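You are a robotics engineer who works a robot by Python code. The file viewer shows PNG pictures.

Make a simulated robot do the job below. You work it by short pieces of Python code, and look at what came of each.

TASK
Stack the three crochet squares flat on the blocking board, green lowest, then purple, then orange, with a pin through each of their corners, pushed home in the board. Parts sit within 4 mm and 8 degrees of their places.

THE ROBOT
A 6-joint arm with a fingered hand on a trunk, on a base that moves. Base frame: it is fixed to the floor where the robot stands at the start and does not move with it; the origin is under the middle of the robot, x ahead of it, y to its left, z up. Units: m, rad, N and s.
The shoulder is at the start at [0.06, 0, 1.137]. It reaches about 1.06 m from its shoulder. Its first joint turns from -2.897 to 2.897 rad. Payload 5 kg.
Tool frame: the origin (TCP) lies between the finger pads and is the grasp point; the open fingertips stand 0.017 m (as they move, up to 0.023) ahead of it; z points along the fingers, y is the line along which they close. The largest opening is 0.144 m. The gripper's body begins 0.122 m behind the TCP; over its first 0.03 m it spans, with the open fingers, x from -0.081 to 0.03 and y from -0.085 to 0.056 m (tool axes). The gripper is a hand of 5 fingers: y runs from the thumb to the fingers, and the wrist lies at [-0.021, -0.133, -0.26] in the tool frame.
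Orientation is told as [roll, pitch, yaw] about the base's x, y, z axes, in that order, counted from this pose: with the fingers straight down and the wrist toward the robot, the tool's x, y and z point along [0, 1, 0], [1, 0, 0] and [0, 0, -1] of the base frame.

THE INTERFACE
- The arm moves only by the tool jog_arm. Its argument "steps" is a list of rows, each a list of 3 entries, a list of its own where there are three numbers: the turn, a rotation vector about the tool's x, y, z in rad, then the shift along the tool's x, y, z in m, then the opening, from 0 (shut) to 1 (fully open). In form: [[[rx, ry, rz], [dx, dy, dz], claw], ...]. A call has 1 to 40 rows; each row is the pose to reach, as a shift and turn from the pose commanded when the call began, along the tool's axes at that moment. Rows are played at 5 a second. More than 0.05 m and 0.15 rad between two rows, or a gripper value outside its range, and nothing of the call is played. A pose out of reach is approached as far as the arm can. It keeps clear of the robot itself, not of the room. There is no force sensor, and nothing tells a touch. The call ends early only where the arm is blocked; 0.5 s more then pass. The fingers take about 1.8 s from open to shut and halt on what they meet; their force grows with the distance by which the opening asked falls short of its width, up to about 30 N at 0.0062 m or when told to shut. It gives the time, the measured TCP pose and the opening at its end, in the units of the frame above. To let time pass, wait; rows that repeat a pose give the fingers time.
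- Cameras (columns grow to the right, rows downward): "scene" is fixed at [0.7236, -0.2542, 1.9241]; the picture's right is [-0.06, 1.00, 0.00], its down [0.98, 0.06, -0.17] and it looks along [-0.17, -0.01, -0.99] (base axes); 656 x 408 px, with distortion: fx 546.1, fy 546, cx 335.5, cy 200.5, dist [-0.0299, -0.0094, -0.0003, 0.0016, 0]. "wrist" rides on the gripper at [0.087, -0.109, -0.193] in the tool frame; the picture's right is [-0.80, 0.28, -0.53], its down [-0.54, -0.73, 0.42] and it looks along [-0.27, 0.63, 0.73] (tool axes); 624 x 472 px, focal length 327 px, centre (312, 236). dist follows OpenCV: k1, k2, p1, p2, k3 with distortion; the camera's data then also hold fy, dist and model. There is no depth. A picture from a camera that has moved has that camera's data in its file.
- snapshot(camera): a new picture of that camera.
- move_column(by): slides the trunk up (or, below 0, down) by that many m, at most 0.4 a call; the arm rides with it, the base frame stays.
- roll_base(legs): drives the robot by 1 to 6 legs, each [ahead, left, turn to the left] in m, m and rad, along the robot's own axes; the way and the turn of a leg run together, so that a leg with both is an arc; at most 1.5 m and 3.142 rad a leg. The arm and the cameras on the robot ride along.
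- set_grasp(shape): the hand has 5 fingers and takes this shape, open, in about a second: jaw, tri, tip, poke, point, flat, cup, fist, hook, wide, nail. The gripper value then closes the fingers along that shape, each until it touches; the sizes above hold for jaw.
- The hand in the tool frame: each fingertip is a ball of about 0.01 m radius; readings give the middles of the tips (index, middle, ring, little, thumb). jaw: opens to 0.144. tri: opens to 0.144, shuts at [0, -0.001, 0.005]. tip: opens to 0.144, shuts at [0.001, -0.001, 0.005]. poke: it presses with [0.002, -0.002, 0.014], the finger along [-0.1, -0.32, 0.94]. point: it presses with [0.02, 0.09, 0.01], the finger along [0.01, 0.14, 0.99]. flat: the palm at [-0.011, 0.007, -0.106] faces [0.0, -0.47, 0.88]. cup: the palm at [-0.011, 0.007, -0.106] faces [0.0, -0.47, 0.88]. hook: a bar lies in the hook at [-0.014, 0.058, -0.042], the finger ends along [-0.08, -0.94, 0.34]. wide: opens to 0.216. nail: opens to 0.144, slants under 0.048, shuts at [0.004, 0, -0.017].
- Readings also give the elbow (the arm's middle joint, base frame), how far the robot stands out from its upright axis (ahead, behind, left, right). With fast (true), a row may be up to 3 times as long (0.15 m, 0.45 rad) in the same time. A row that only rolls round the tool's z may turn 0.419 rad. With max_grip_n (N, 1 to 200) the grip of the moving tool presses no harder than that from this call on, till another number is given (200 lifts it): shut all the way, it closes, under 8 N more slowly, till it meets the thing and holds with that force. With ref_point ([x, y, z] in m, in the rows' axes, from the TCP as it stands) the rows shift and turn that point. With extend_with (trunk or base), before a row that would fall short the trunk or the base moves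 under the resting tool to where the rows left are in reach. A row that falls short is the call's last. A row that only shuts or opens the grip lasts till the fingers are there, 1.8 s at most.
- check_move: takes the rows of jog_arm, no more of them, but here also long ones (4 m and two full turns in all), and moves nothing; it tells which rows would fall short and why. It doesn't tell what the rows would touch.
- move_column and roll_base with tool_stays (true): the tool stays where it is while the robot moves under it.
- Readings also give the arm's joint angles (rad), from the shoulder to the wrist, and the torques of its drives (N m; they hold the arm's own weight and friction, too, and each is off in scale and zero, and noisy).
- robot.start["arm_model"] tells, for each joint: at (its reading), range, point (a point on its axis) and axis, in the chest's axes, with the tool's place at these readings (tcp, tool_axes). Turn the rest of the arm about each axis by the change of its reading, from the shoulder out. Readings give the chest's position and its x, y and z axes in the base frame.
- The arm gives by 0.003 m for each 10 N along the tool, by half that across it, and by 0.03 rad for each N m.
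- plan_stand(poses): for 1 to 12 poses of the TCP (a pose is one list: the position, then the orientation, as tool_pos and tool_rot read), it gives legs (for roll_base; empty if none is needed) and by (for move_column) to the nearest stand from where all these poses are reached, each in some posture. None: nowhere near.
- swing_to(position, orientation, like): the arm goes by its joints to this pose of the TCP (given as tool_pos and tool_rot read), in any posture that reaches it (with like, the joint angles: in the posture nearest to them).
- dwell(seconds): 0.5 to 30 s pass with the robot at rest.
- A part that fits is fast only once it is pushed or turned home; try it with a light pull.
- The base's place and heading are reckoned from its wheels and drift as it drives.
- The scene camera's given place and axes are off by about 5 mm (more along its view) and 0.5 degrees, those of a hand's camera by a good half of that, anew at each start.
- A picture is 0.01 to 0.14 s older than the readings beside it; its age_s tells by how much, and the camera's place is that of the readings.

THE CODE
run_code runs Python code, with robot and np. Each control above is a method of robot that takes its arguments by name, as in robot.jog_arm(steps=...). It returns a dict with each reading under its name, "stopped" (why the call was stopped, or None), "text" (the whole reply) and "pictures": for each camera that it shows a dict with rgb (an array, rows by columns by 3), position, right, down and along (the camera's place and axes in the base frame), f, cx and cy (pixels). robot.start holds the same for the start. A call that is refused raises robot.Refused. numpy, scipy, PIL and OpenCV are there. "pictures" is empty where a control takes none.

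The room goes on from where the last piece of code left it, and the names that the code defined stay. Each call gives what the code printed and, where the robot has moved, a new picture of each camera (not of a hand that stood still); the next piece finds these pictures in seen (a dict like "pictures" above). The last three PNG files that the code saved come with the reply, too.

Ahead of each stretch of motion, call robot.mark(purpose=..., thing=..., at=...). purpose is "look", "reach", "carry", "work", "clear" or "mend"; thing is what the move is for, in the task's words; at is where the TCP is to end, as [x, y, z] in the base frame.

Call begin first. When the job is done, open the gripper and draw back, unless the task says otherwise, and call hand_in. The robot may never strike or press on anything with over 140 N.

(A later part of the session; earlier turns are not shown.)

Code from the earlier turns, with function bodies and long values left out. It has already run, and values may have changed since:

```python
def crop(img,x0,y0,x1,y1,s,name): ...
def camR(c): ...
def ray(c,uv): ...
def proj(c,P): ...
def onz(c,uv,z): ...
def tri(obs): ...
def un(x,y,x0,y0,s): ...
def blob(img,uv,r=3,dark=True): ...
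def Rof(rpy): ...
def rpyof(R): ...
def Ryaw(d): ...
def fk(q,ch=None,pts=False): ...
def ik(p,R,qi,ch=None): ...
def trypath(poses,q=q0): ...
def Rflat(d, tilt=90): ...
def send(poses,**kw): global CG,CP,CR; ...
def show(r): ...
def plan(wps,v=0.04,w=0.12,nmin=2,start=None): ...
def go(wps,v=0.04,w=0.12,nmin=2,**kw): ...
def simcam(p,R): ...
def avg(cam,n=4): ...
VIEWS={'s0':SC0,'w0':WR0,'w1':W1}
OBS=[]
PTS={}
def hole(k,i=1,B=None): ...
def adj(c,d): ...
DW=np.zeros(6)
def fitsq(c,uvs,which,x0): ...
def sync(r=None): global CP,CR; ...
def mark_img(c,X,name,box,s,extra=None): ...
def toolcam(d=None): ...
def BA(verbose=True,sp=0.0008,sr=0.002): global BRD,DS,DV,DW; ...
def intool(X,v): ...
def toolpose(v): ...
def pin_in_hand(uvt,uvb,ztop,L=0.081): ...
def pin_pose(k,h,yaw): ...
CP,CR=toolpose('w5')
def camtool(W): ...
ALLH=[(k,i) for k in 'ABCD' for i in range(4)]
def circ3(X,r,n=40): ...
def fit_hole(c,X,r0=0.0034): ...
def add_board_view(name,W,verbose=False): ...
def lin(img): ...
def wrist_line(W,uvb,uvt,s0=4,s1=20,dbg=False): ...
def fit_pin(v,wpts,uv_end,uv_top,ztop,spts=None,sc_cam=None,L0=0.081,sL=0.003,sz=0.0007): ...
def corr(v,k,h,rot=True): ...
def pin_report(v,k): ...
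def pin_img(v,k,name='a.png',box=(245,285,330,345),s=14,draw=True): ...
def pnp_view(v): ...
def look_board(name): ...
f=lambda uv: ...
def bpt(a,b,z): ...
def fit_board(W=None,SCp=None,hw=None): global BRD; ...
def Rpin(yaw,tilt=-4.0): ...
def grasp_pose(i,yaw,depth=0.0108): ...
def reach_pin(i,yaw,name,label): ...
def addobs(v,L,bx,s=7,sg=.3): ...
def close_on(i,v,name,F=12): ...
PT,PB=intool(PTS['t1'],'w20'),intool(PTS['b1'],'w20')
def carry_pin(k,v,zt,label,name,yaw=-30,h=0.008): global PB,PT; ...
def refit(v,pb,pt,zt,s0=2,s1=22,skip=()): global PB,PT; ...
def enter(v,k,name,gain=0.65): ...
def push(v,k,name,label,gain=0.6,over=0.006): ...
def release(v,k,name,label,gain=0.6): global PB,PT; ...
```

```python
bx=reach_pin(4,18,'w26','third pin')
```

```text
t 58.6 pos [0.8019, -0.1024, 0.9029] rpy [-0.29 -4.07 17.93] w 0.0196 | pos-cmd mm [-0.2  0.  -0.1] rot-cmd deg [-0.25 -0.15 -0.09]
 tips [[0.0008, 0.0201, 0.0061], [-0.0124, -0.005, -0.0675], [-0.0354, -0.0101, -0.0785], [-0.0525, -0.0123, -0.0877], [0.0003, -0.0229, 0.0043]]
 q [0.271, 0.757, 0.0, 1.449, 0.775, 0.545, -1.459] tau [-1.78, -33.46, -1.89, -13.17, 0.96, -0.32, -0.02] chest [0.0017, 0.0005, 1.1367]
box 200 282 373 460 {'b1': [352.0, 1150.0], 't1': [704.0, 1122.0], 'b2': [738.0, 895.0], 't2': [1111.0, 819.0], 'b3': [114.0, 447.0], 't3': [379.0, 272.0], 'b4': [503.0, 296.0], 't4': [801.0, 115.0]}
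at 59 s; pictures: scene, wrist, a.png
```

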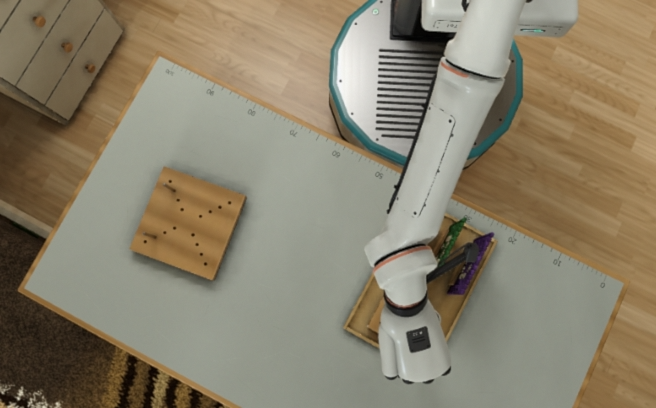

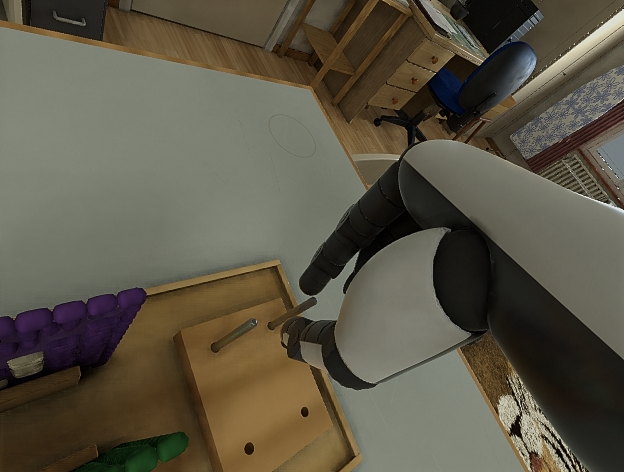

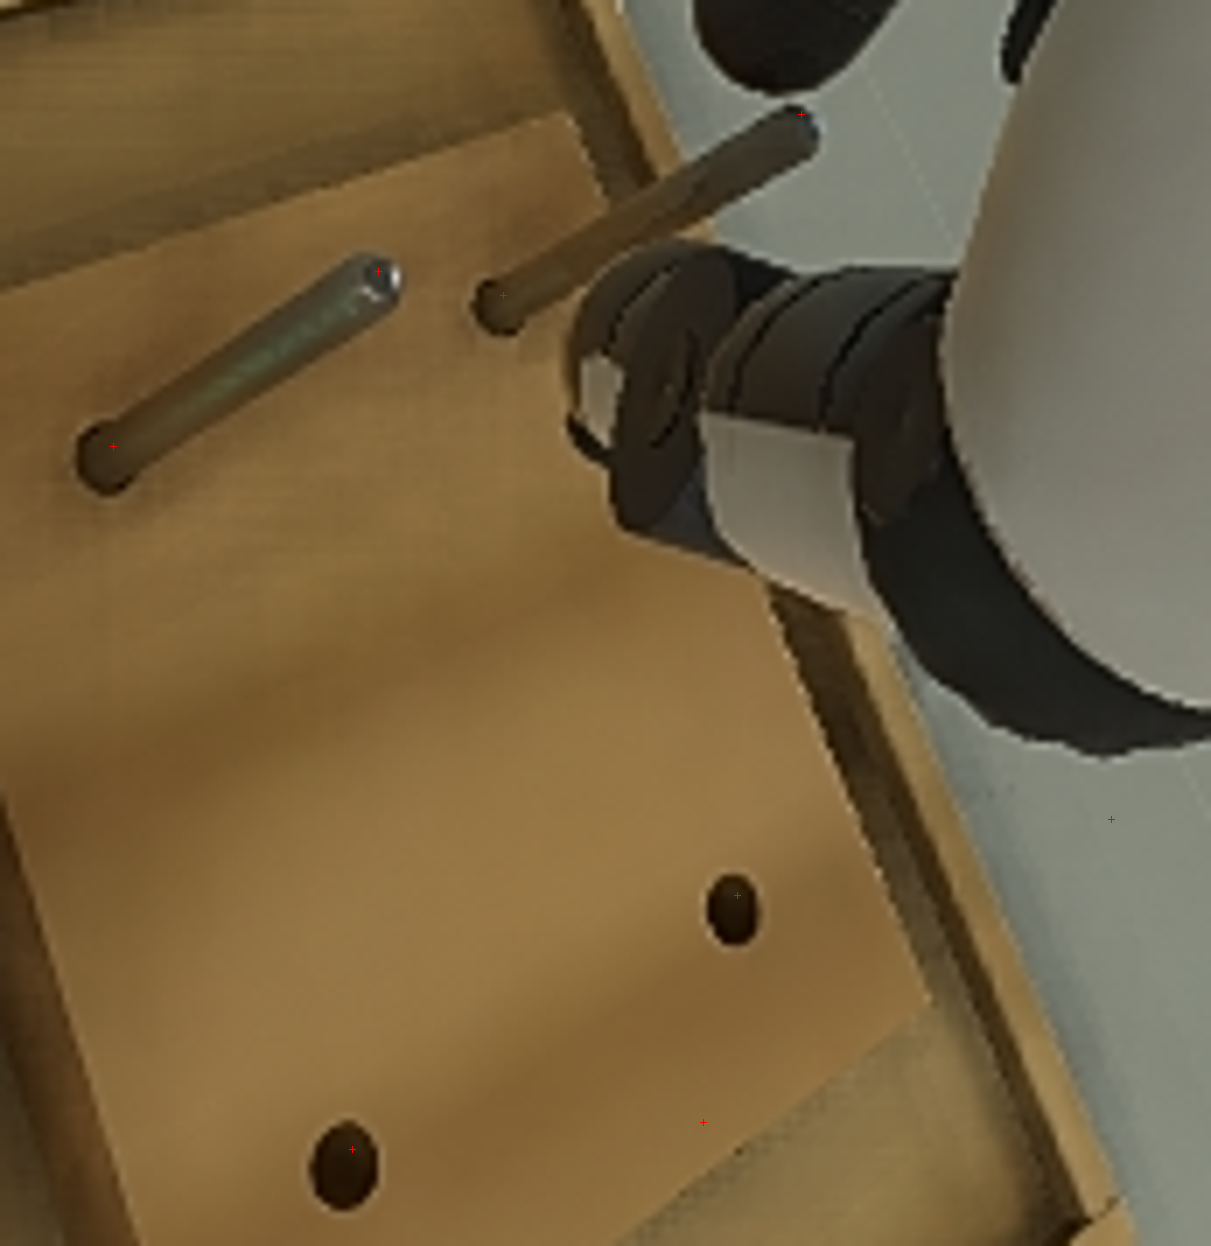

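```python
addobs('w26',[('b1',(345,1165)),('b2',(733,910)),('b3',(108,459)),('t3',(371,285)),('b4',(499,308)),('t4',(793,134))],bx)
zt=close_on(4,'w26','w27')
PT,PB=intool(PTS['t4'],'w27'),intool(PTS['b4'],'w27');pin_img('w27','D')
```

```text
pnp [ 0.7 -0.9 -0.1  2.1 -0.3 -0.5] rms 0.26
top [ 0.0001  0.0015 -0.0052] pin at pinch level [0.0001 0.0008 0.005 ]
t 60.5 pos [0.802, -0.1023, 0.9028] rpy [-0.29 -4.07 17.93] w 0.0019 | pos-cmd mm [-0.2  0.6 -0.2] rot-cmd deg [-0.25 -0.15 -0.09]
 tips [[0.0017, 0.0081, 0.0059], [-0.0117, -0.0057, -0.0781], [-0.035, -0.0094, -0.0887], [-0.0517, -0.0092, -0.097], [0.0006, -0.013, 0.0046]]
 q [0.271, 0.759, 0.0, 1.449, 0.773, 0.545, -1.457] tau [-2.12, -33.51, -2.1, -13.63, 0.95, -0.35, -0.07] chest [0.0018, 0.0005, 1.1367]
at 61 s; pictures: scene, wrist, a.png
```

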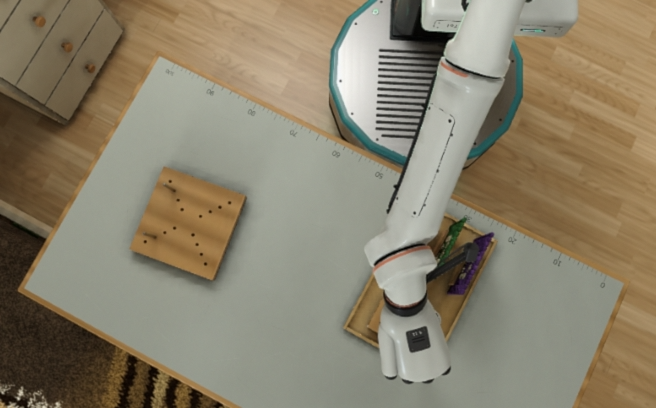

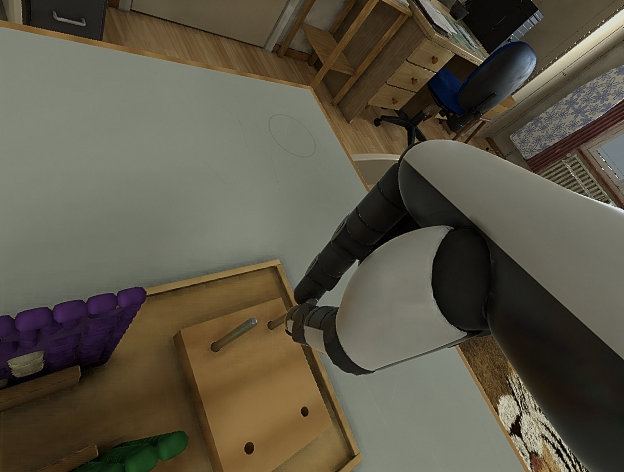

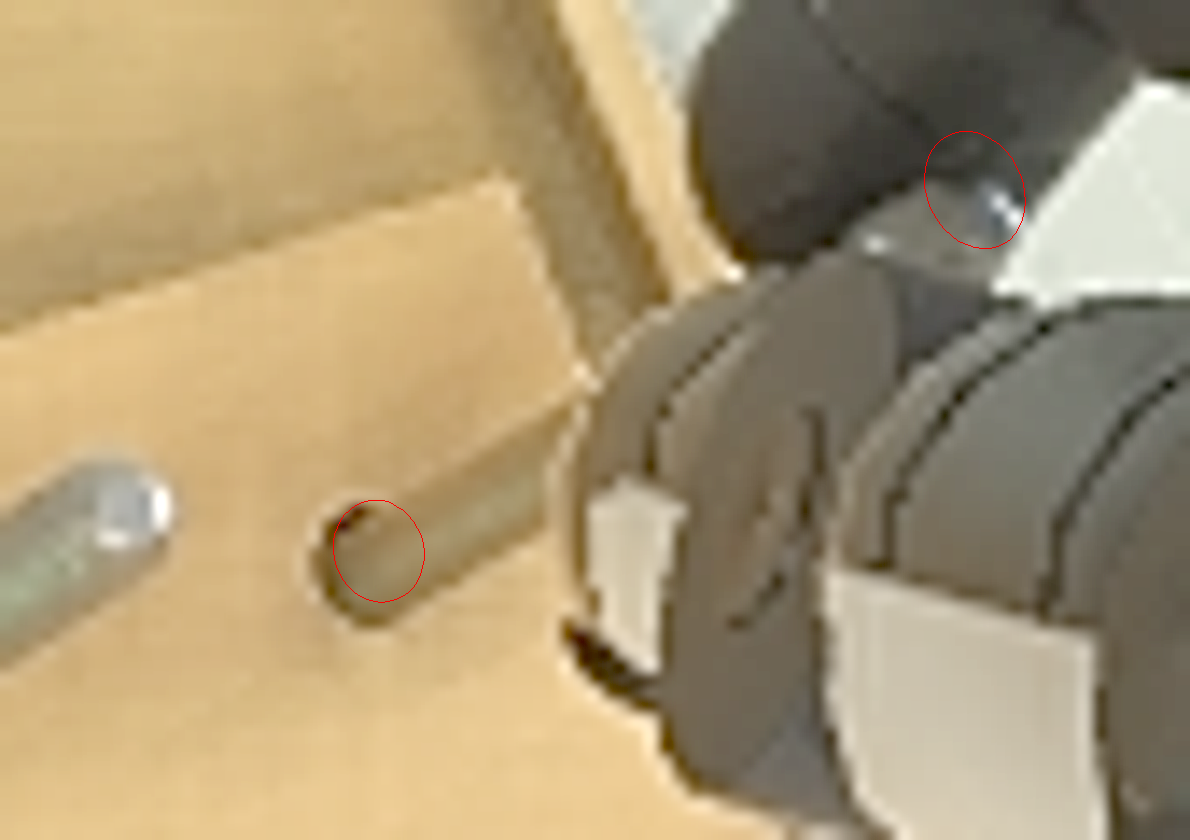

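```python
OFFB=np.array([0.0003,0.0012,0.0008])
carry_pin('C','w27',zt,'third pin','w28',yaw=-22,h=0.006)
```

```text
t 64.7 pos [0.6581, -0.5267, 0.9253] rpy [ -0.17  -4.07 -22.  ] w 0.0017 | pos-cmd mm [0.7 0.1 0.4] rot-cmd deg [-0.12 -0.07 -0.01]
 tips [[0.0017, 0.0081, 0.0059], [-0.0113, -0.0033, -0.0827], [-0.035, -0.007, -0.0928], [-0.0525, -0.0071, -0.0998], [0.0006, -0.013, 0.0046]]
 q [0.827, 0.831, 0.0, 1.264, 0.529, 0.545, -1.096] tau [-2.21, -35.44, -1.56, -14.38, 0.83, -1.16, -0.1] chest [0.001, -0.0009, 1.1367]
w28 8 holes
 pnp [-0.1  0.3 -0.7  0.4  0.2 -0.4] rms 0.07
tip - hole mm [-0.07 -0.25  5.04] lean deg [-0.02 -0.19]
at 65 s; pictures: scene, wrist, a.png
```

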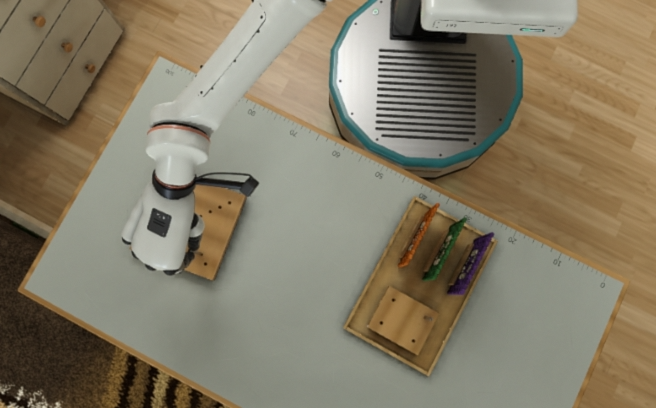

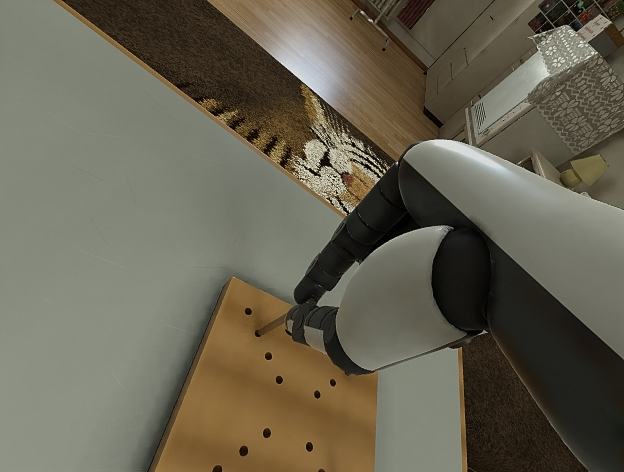

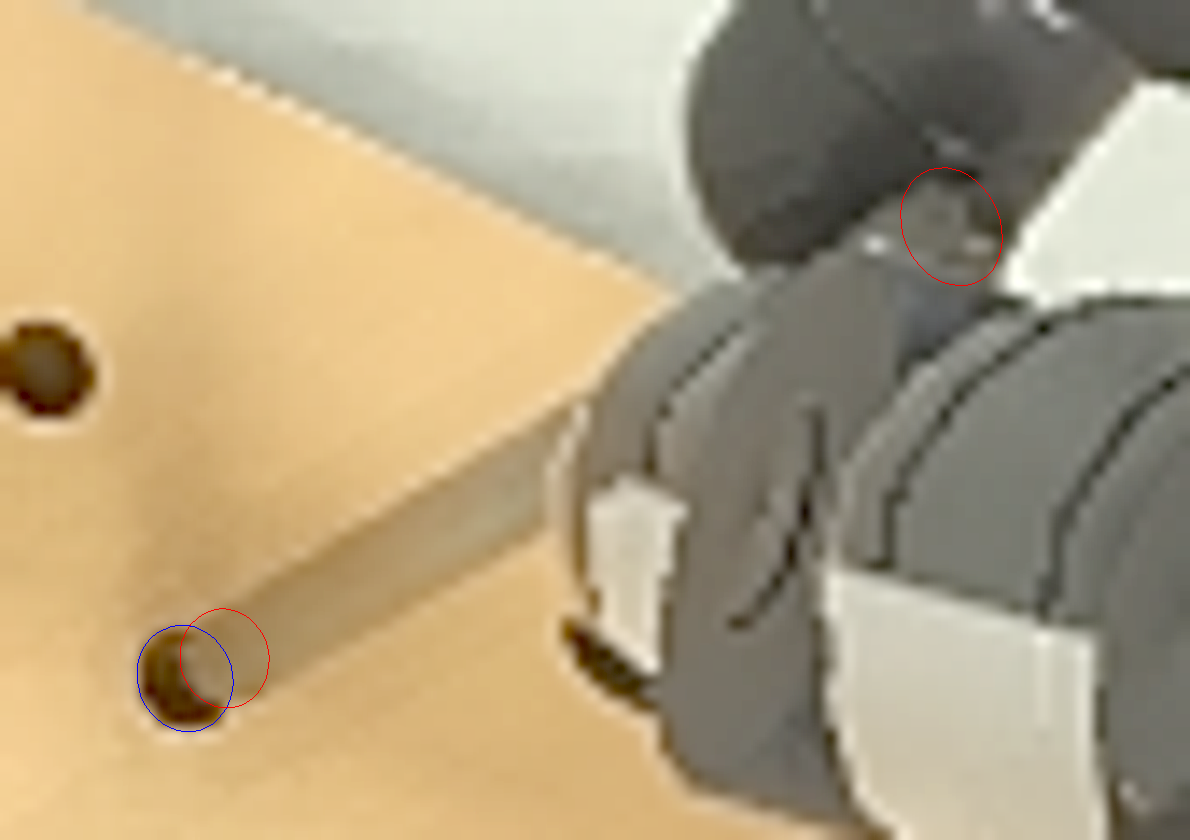

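```python
refit('w28',(226,658),(955,228),zt);pin_report('w28','C')
tp,tR=toolpose('w28');e=tp+tR@PB-hole('C')
if np.linalg.norm(e[:2])<0.0012: enter('w28','C','w29')
```

```text
stations 21 width 7.12
T [ 0.0001  0.0006 -0.0052] B [ 0.0004 -0.0049  0.0753] sd mm [0.41 0.5  0.4  0.27 0.34 0.5 ] L 0.0807 cost 0.6
tip - hole mm [-0.16 -0.4   5.04] lean deg [-0.08 -0.27]
t 66.5 pos [0.6591, -0.5252, 0.9172] rpy [ -0.17  -4.24 -21.94] w 0.0026 | pos-cmd mm [1.6 1.3 0.4] rot-cmd deg [-0.19 -0.23  0.05]
 tips [[0.0017, 0.0081, 0.0059], [-0.0113, -0.0033, -0.0827], [-0.0369, -0.007, -0.0928], [-0.0521, -0.0067, -0.0996], [-0.0003, -0.012, 0.0042]]
 q [0.826, 0.836, 0.0, 1.272, 0.553, 0.527, -1.114] tau [-2.15, -35.08, -2.03, -13.76, 0.76, -1.11, -0.13] chest [0.001, -0.0009, 1.1367]
w29 8 holes
 pnp [-0.2  0.9  1.2  0.2 -2.1 -0.5] rms 0.05
tip - hole mm [-0.35  0.26 -2.66] lean deg [-0.18 -0.08]
at 66 s; pictures: scene, wrist, a.png
```

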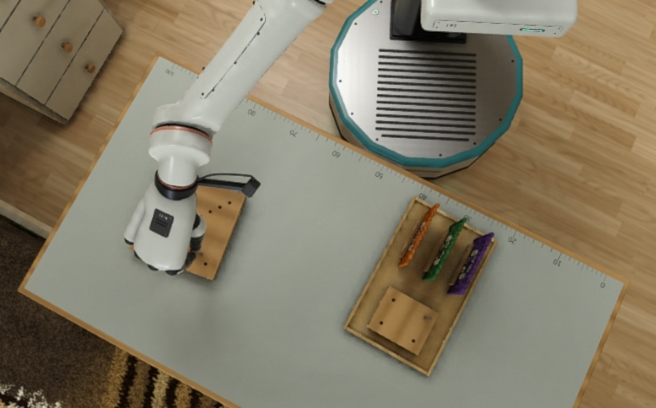

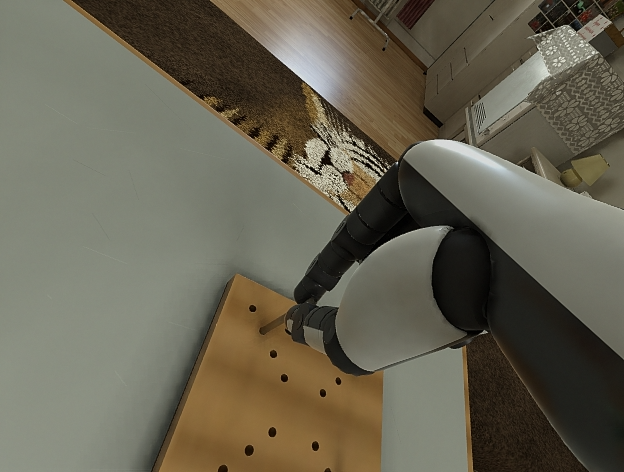

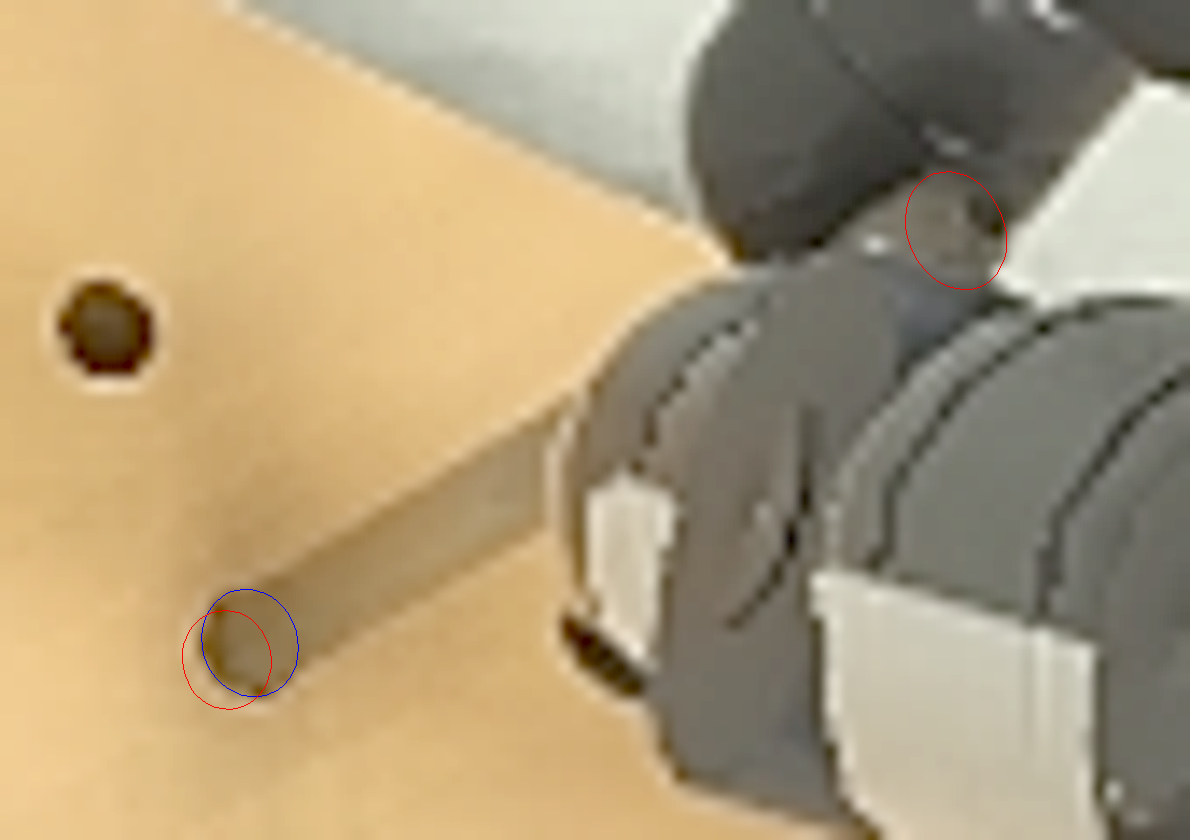

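```python
push('w29','C','w30','third pin',gain=0.4)
```

```text
t 67.9 pos [0.6589, -0.5264, 0.9007] rpy [ -0.17  -4.3  -21.94] w 0.003 | pos-cmd mm [1.2 0.2 4.2] rot-cmd deg [-0.21 -0.28  0.05]
 tips [[0.0017, 0.0081, 0.0059], [-0.0113, -0.0033, -0.0827], [-0.0369, -0.007, -0.0928], [-0.0521, -0.0067, -0.0996], [-0.0003, -0.012, 0.0042]]
 q [0.826, 0.862, 0.0, 1.271, 0.595, 0.504, -1.147] tau [-1.81, -31.33, -1.81, -11.61, 0.43, -0.92, -0.14] chest [0.0007, -0.0007, 1.1368]
w30 8 holes
 pnp [ 1.1  0.4  1.   0.5 -0.1 -0.3] rms 0.04
tip - hole mm [  0.63  -0.92 -18.54] lean deg [-0.31  0.04]
top - hole [ 0.2 -0.9 62.2]
at 68 s; pictures: scene, wrist, a.png
```

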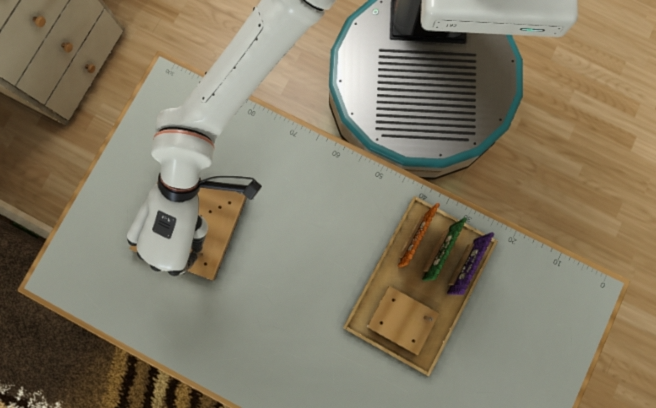

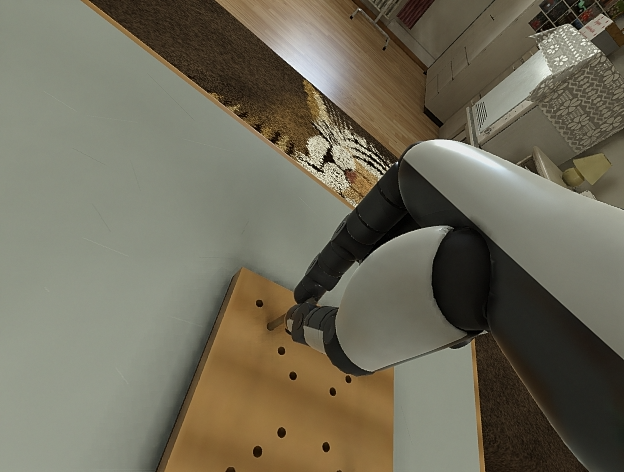

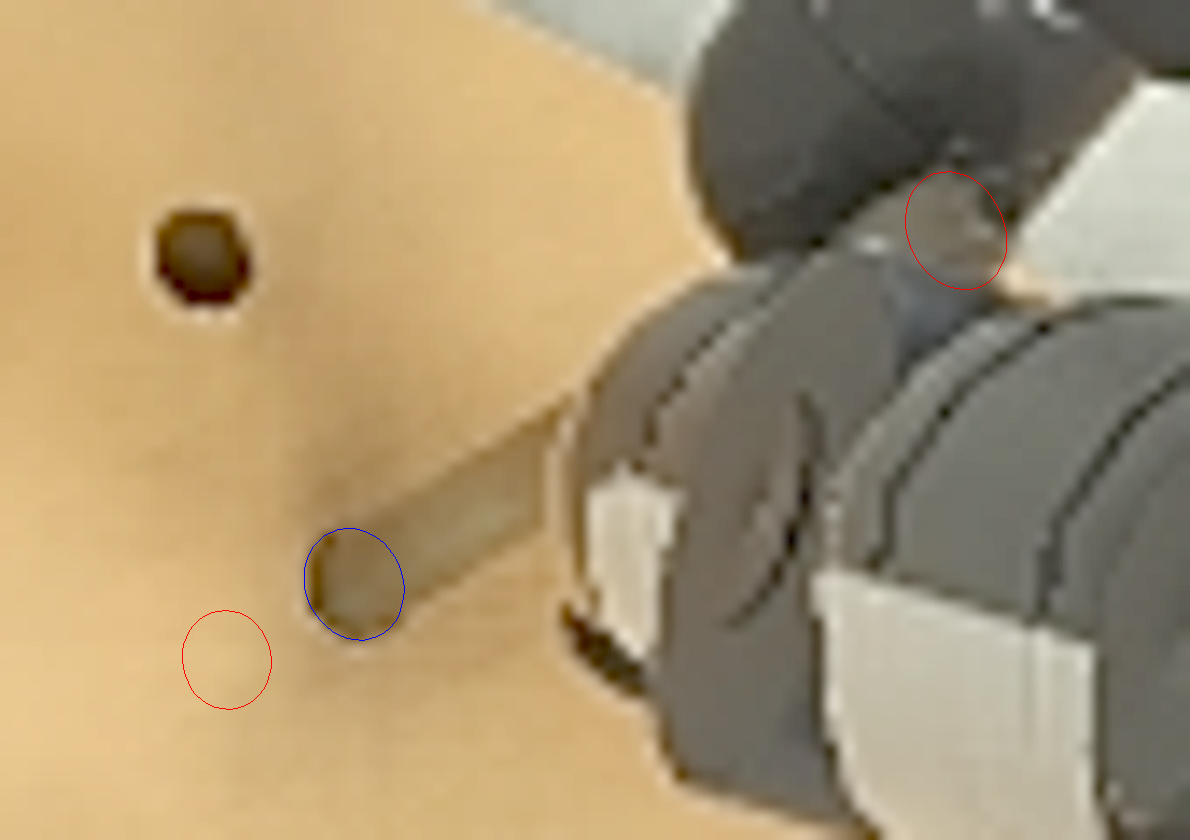

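```python
release('w30','C','w31','third pin')
```

```text
t 70.6 pos [0.659, -0.5228, 0.9413] rpy [ -0.17  -4.24 -21.94] w 0.0276 | pos-cmd mm [1.4 0.2 0.8] rot-cmd deg [-0.19 -0.23  0.05]
 tips [[0.0018, 0.0221, 0.0065], [-0.0124, -0.004, -0.0664], [-0.0347, -0.0093, -0.0781], [-0.0526, -0.0121, -0.0881], [-0.0001, -0.0242, 0.0044]]
 q [0.822, 0.799, 0.0, 1.272, 0.497, 0.559, -1.065] tau [-1.46, -33.36, -1.21, -14.37, 0.75, -1.07, -0.1] chest [0.001, -0.0009, 1.1367]
w31 8 holes
 pnp [-0.4  0.8 -0.4 -0.7 -0.1 -0.1] rms 0.05
board [ 0.5957 -0.5588] -16.82 deg moved mm [-0.15 -0.07] -0.01 deg 4 8 cost 3.6 [-0.3  0.9 -0.4 -0.9 -0.  -0. ]
at 71 s; pictures: scene, wrist, a.png
```

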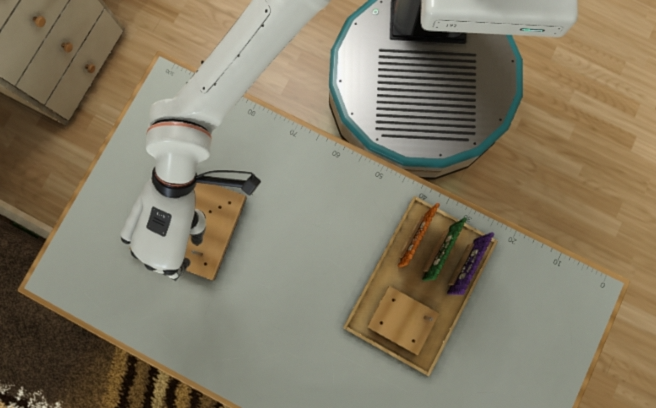

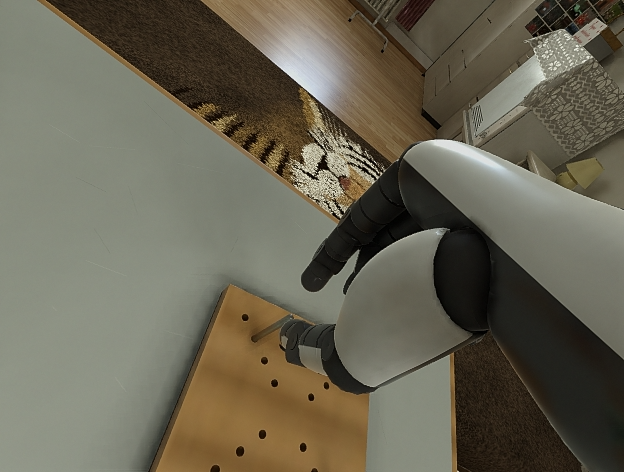

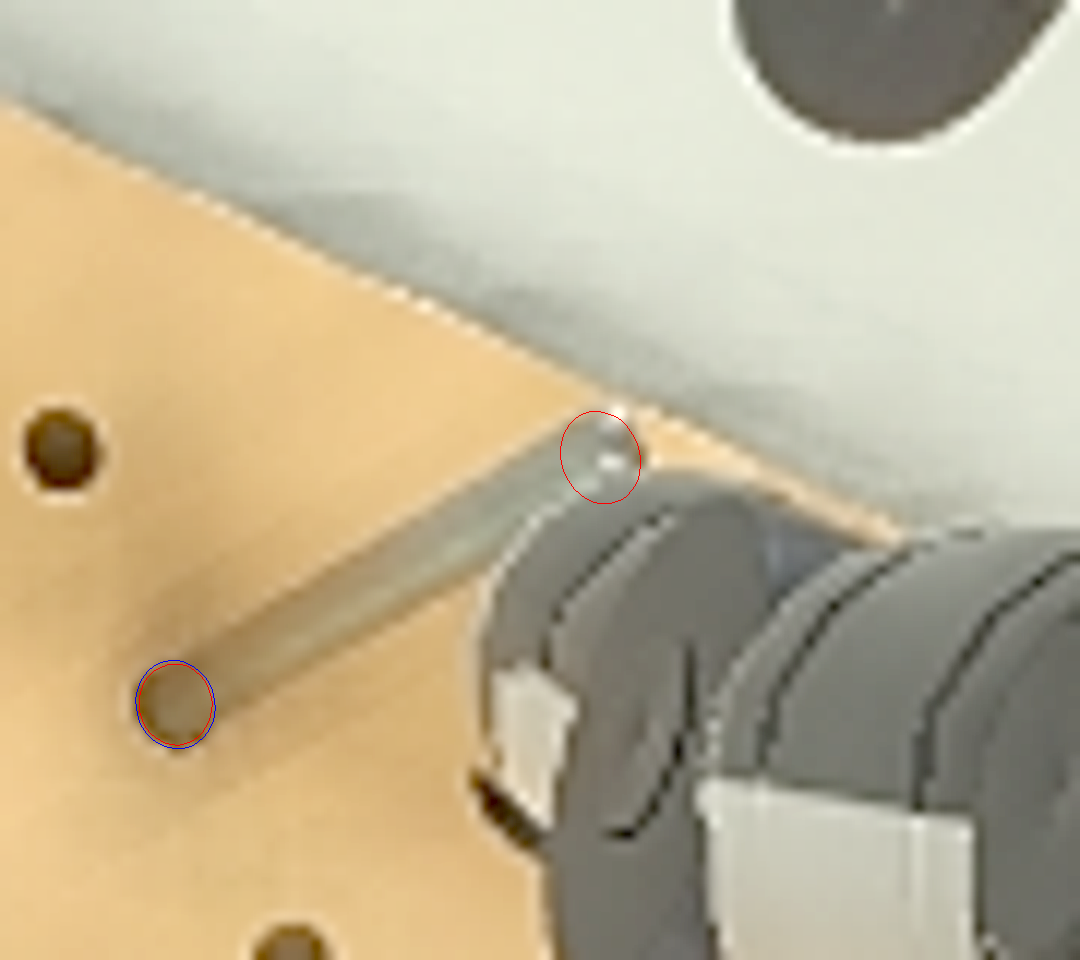

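```python
bx=reach_pin(3,37,'w32','fourth pin')
```

```text
t 75.1 pos [0.7575, -0.0808, 0.9048] rpy [-0.23 -3.95 36.73] w 0.0217 | pos-cmd mm [0.4 0.3 1.7] rot-cmd deg [-0.21 -0.1  -0.29]
 tips [[0.0004, 0.02, 0.0063], [-0.0127, -0.0056, -0.0673], [-0.0347, -0.0098, -0.0783], [-0.0513, -0.0123, -0.0883], [-0.0001, -0.0215, 0.0045]]
 q [0.309, 0.731, 0.0, 1.492, 0.757, 0.815, -1.864] tau [-1.92, -30.72, -1.63, -13.23, 1.41, 0.6, -0.19] chest [0.0014, 0.0003, 1.1372]
box 254 286 401 436 {'b1': [170.0, 951.0], 't1': [528.0, 889.0], 'b2': [542.0, 885.0], 't2': [927.0, 818.0], 'b3': [111.0, 286.0], 't3': [407.0, 113.0], 'b4': [449.0, 288.0], 't4': [769.0, 131.0]}
at 75 s; pictures: scene, wrist, a.png
```

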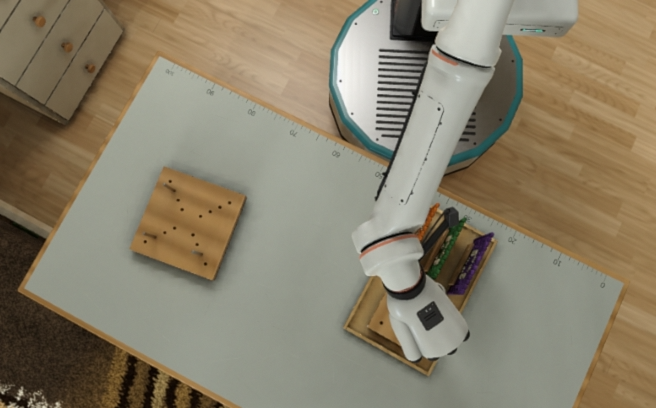

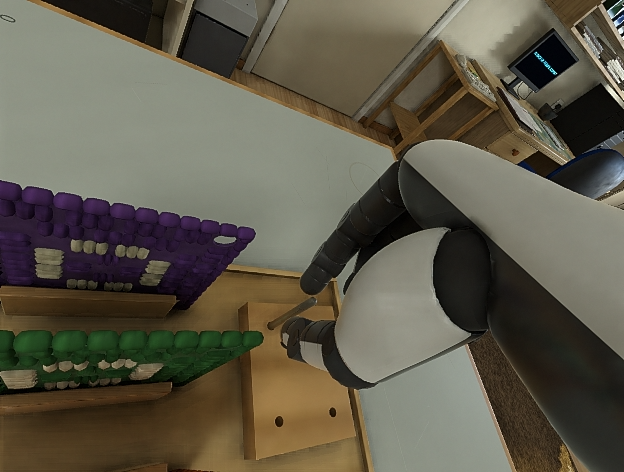

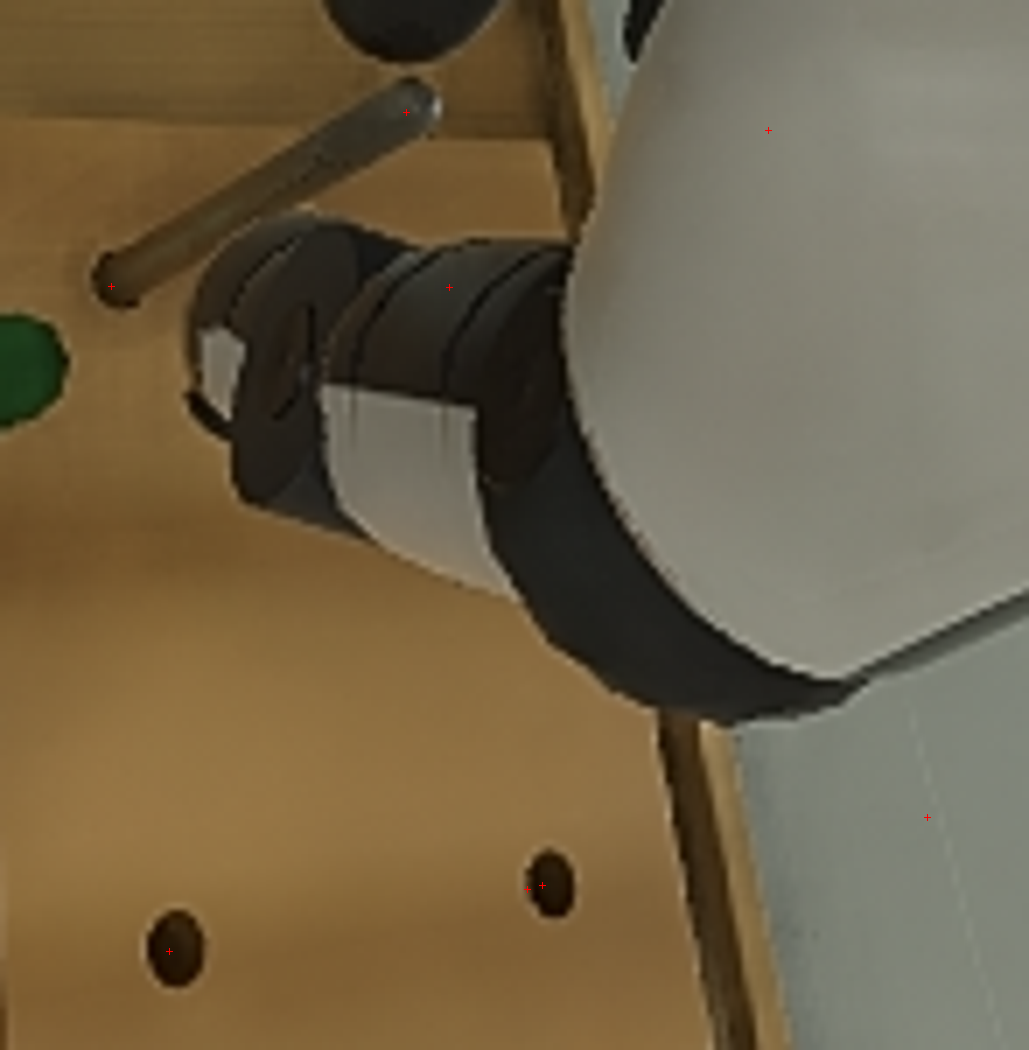

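```python
addobs('w32',[('b1',(176,948)),('b2',(551,884)),('b3',(118,280)),('t3',(413,109))],bx)
zt=close_on(3,'w32','w33')
PT,PB=intool(PTS['t3'],'w33'),intool(PTS['b3'],'w33');pin_img('w33','D')
```

```text
pnp [-0.4  0.4  0.4 -0.3 -1.5  0.1] rms 0.19
top [-0.0005  0.0013 -0.0038] pin at pinch level [-0.0005  0.0008  0.005 ]
t 77.0 pos [0.7567, -0.0814, 0.9049] rpy [-0.23 -3.95 36.73] w 0.0031 | pos-cmd mm [-1.1  0.6  1.8] rot-cmd deg [-0.21 -0.1  -0.29]
 tips [[0.0018, 0.0103, 0.0061], [-0.0115, -0.0052, -0.0766], [-0.0349, -0.0102, -0.0867], [-0.0506, -0.01, -0.0962], [0.0009, -0.0109, 0.0036]]
 q [0.309, 0.733, 0.0, 1.492, 0.759, 0.815, -1.866] tau [-1.72, -31.82, -1.21, -12.96, 1.42, 0.61, -0.03] chest [0.0014, 0.0003, 1.1372]
at 77 s; pictures: scene, wrist, a.png
```

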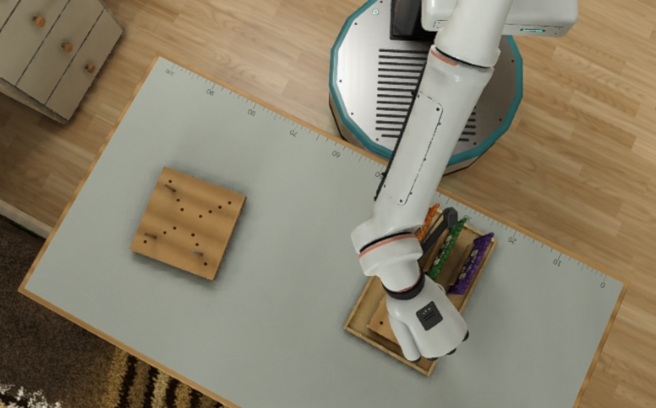

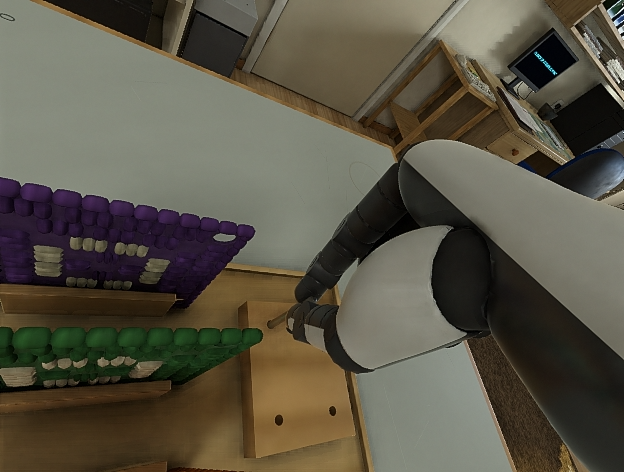

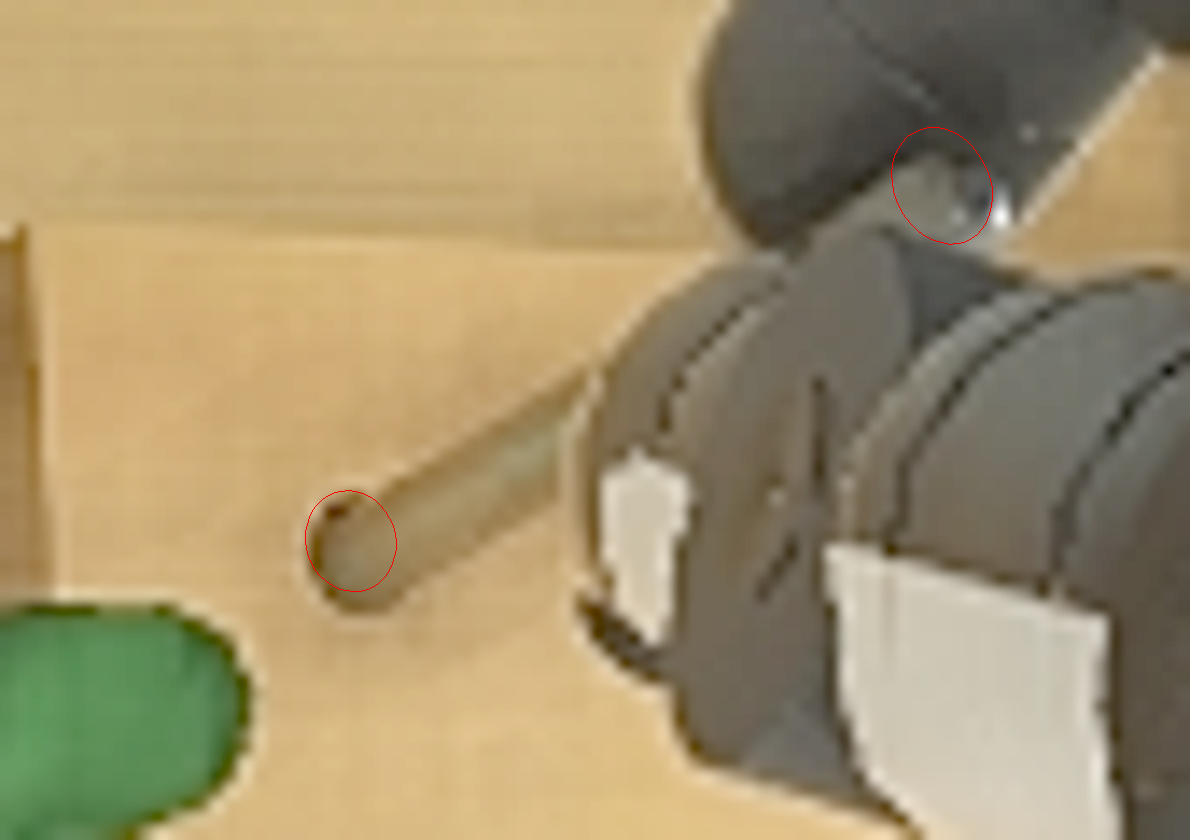

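```python
OFFB=np.array([0.0006,0.0005,0.0003])
carry_pin('B','w33',zt,'fourth pin','w34',yaw=-22,h=0.006)
```

```text
t 81.8 pos [0.5602, -0.494, 0.9281] rpy [ -0.11  -4.13 -22.  ] w 0.0013 | pos-cmd mm [-0.9  3.2  1.3] rot-cmd deg [-0.02 -0.19 -0.  ]
 tips [[0.0018, 0.0103, 0.0061], [-0.0115, -0.0032, -0.0828], [-0.036, -0.0059, -0.0935], [-0.0517, -0.0081, -0.1003], [0.0009, -0.0109, 0.0036]]
 q [0.916, 0.6, 0.0, 1.653, 0.857, 0.478, -1.477] tau [-2.28, -29.39, -1.66, -14.11, 0.72, -0.46, -0.04] chest [0.0003, -0.0012, 1.1349]
w34 3 holes
 pnp [-0.5  0.5 -0.1 -0.7  0.5  0.2] rms 0.06
tip - hole mm [-1.95  1.57  6.55] lean deg [-0.2  -0.09]
at 82 s; pictures: scene, wrist, a.png
```

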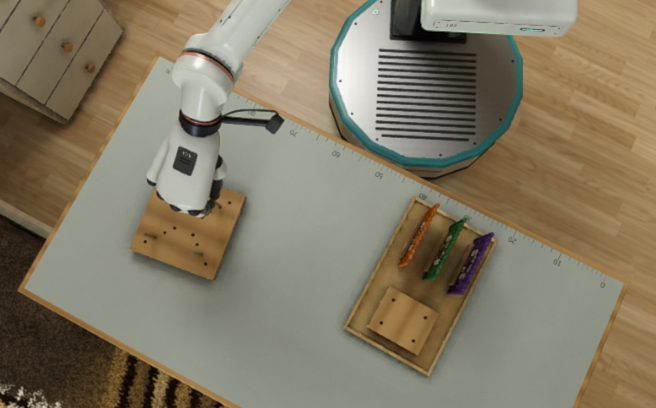

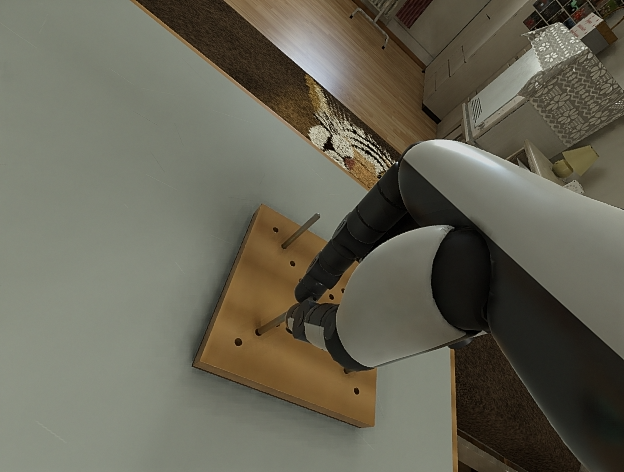

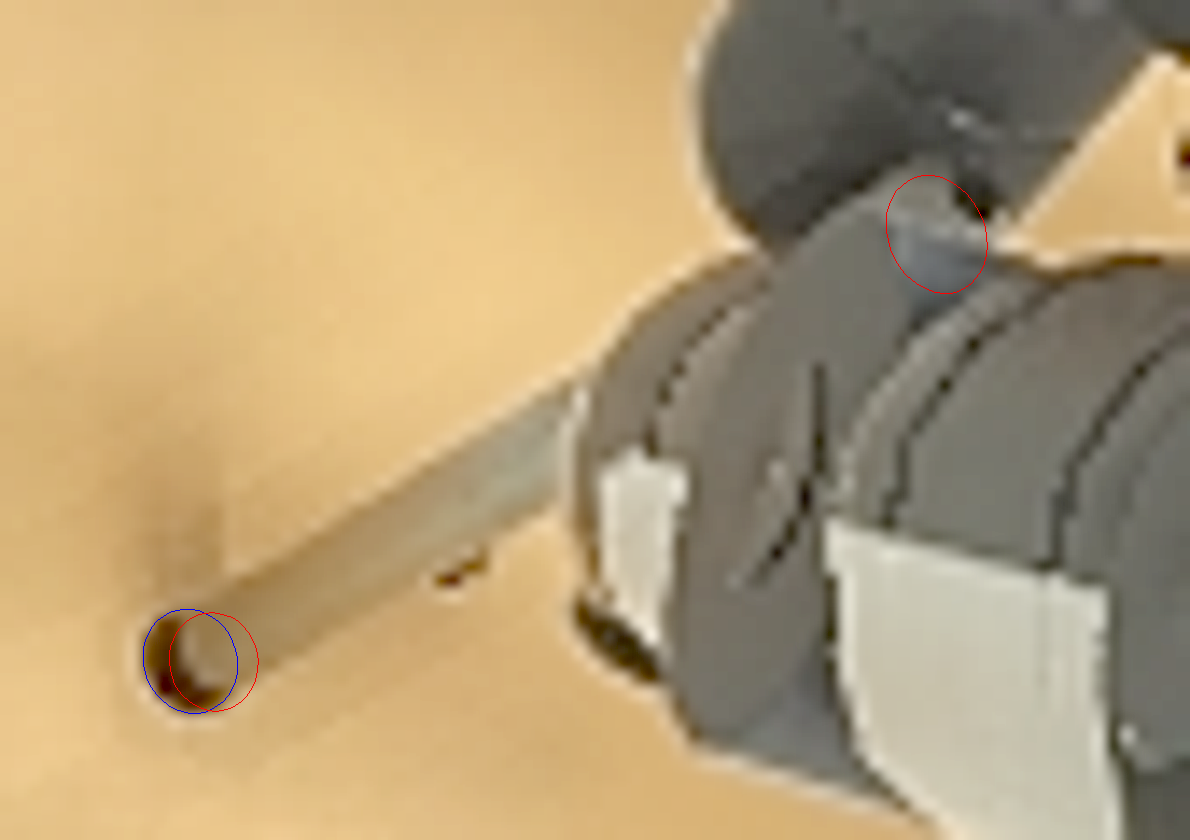

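```python
def add_board_view(name,W,verbose=False,tol=0.00022):
    VIEWS[name]=W;c=adj(W,DW);n=0
    OBS[:]=[o for o in OBS if o[0]!=name]
    for h in ALLH:
        f=fit_hole(c,hole(*h))
        if f is None: continue
        ok=f[2]<tol and 0.003<f[1]<0.0037 and np.linalg.norm(f[0]-proj(c,hole(*h))[0])<4
        if verbose: print(h,f[0].round(2),round(f[1]*1e3,2),round(f[2]*1e3,2),ok)
        if ok: OBS.append((name,h,f[0],.1 if f[2]<.00016 else .2));n+=1
    print(name,n,'holes')
add_board_view('w34',VIEWS['w34'],True);pnp_view('w34')
refit('w34',(223,641),(947,210),zt,s1=14);pin_report('w34','B');pin_img('w34','B')
```

```text
('A', 0) [356.08 390.65] 3.15 0.14 True
('A', 1) [345.9  371.25] 2.63 1.1 False
('A', 2) [334.4  352.24] 5.06 1.4 False
('A', 3) [325.12 330.94] 3.72 1.61 False
('B', 0) [237.92 341.58] 3.3 0.1 True
('B', 1) [256.99 332.44] 2.48 0.94 False
('B', 2) [276.81 321.26] 4.65 1.1 False
('B', 3) [291.98 314.27] 4.42 1.57 False
('C', 0) [275.15 229.24] 3.18 0.17 True
('C', 1) [284.4  245.08] 4.22 0.94 False
('C', 2) [292.07 263.1 ] 3.17 0.12 True
('C', 3) [300.58 281.01] 3.18 0.77 False
('D', 0) [363.68 281.23] 4.25 1.7 False
('D', 1) [355.38 286.13] 4.12 1.79 False
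('D', 2) [342.26 289.98] 2.45 0.61 False
('D', 3) [331.01 296.47] 3.2 0.18 True
w34 5 holes
 pnp [-0.5  0.5 -0.1 -0.7  0.5  0.2] rms 0.05
stations 13 width 6.88
T [ 0.0003  0.0022 -0.0038] B [ 0.0005 -0.0035  0.0767] sd mm [0.47 0.53 0.4  0.27 0.35 0.5 ] L 0.0807 cost 0.4
tip - hole mm [-0.77  0.92  6.66] lean deg [-0.05 -0.07]
at 82 s; pictures: a.png
```

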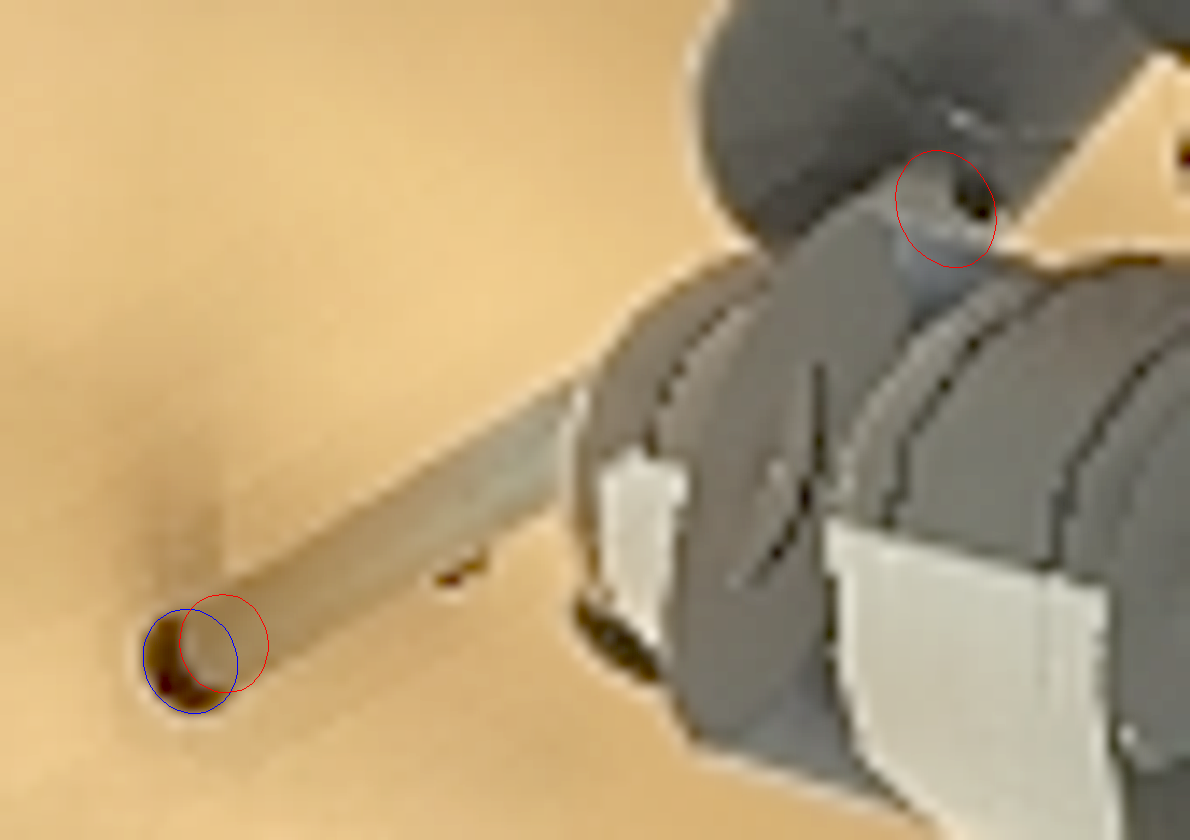

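```python
enter('w34','B','w35',gain=0.6)
```

```text
t 83.1 pos [0.5606, -0.4948, 0.9181] rpy [ -0.11  -4.13 -22.  ] w 0.0013 | pos-cmd mm [-1.   2.9  1. ] rot-cmd deg [-0.02 -0.19 -0.  ]
 tips [[0.0018, 0.0103, 0.0061], [-0.0115, -0.0032, -0.0828], [-0.036, -0.0059, -0.0935], [-0.0517, -0.0081, -0.1003], [0.0009, -0.0109, 0.0036]]
 q [0.915, 0.618, 0.0, 1.655, 0.897, 0.466, -1.513] tau [-1.65, -30.33, -1.87, -13.06, 0.89, -0.27, -0.1] chest [0.0004, -0.0012, 1.1349]
w35 5 holes
 pnp [ 0.1  0.6  0.1 -0.3 -0.2 -0.7] rms 0.03
tip - hole mm [ 0.12  0.91 -4.29] lean deg [-0.04 -0.07]
at 83 s; pictures: scene, wrist, a.png
```

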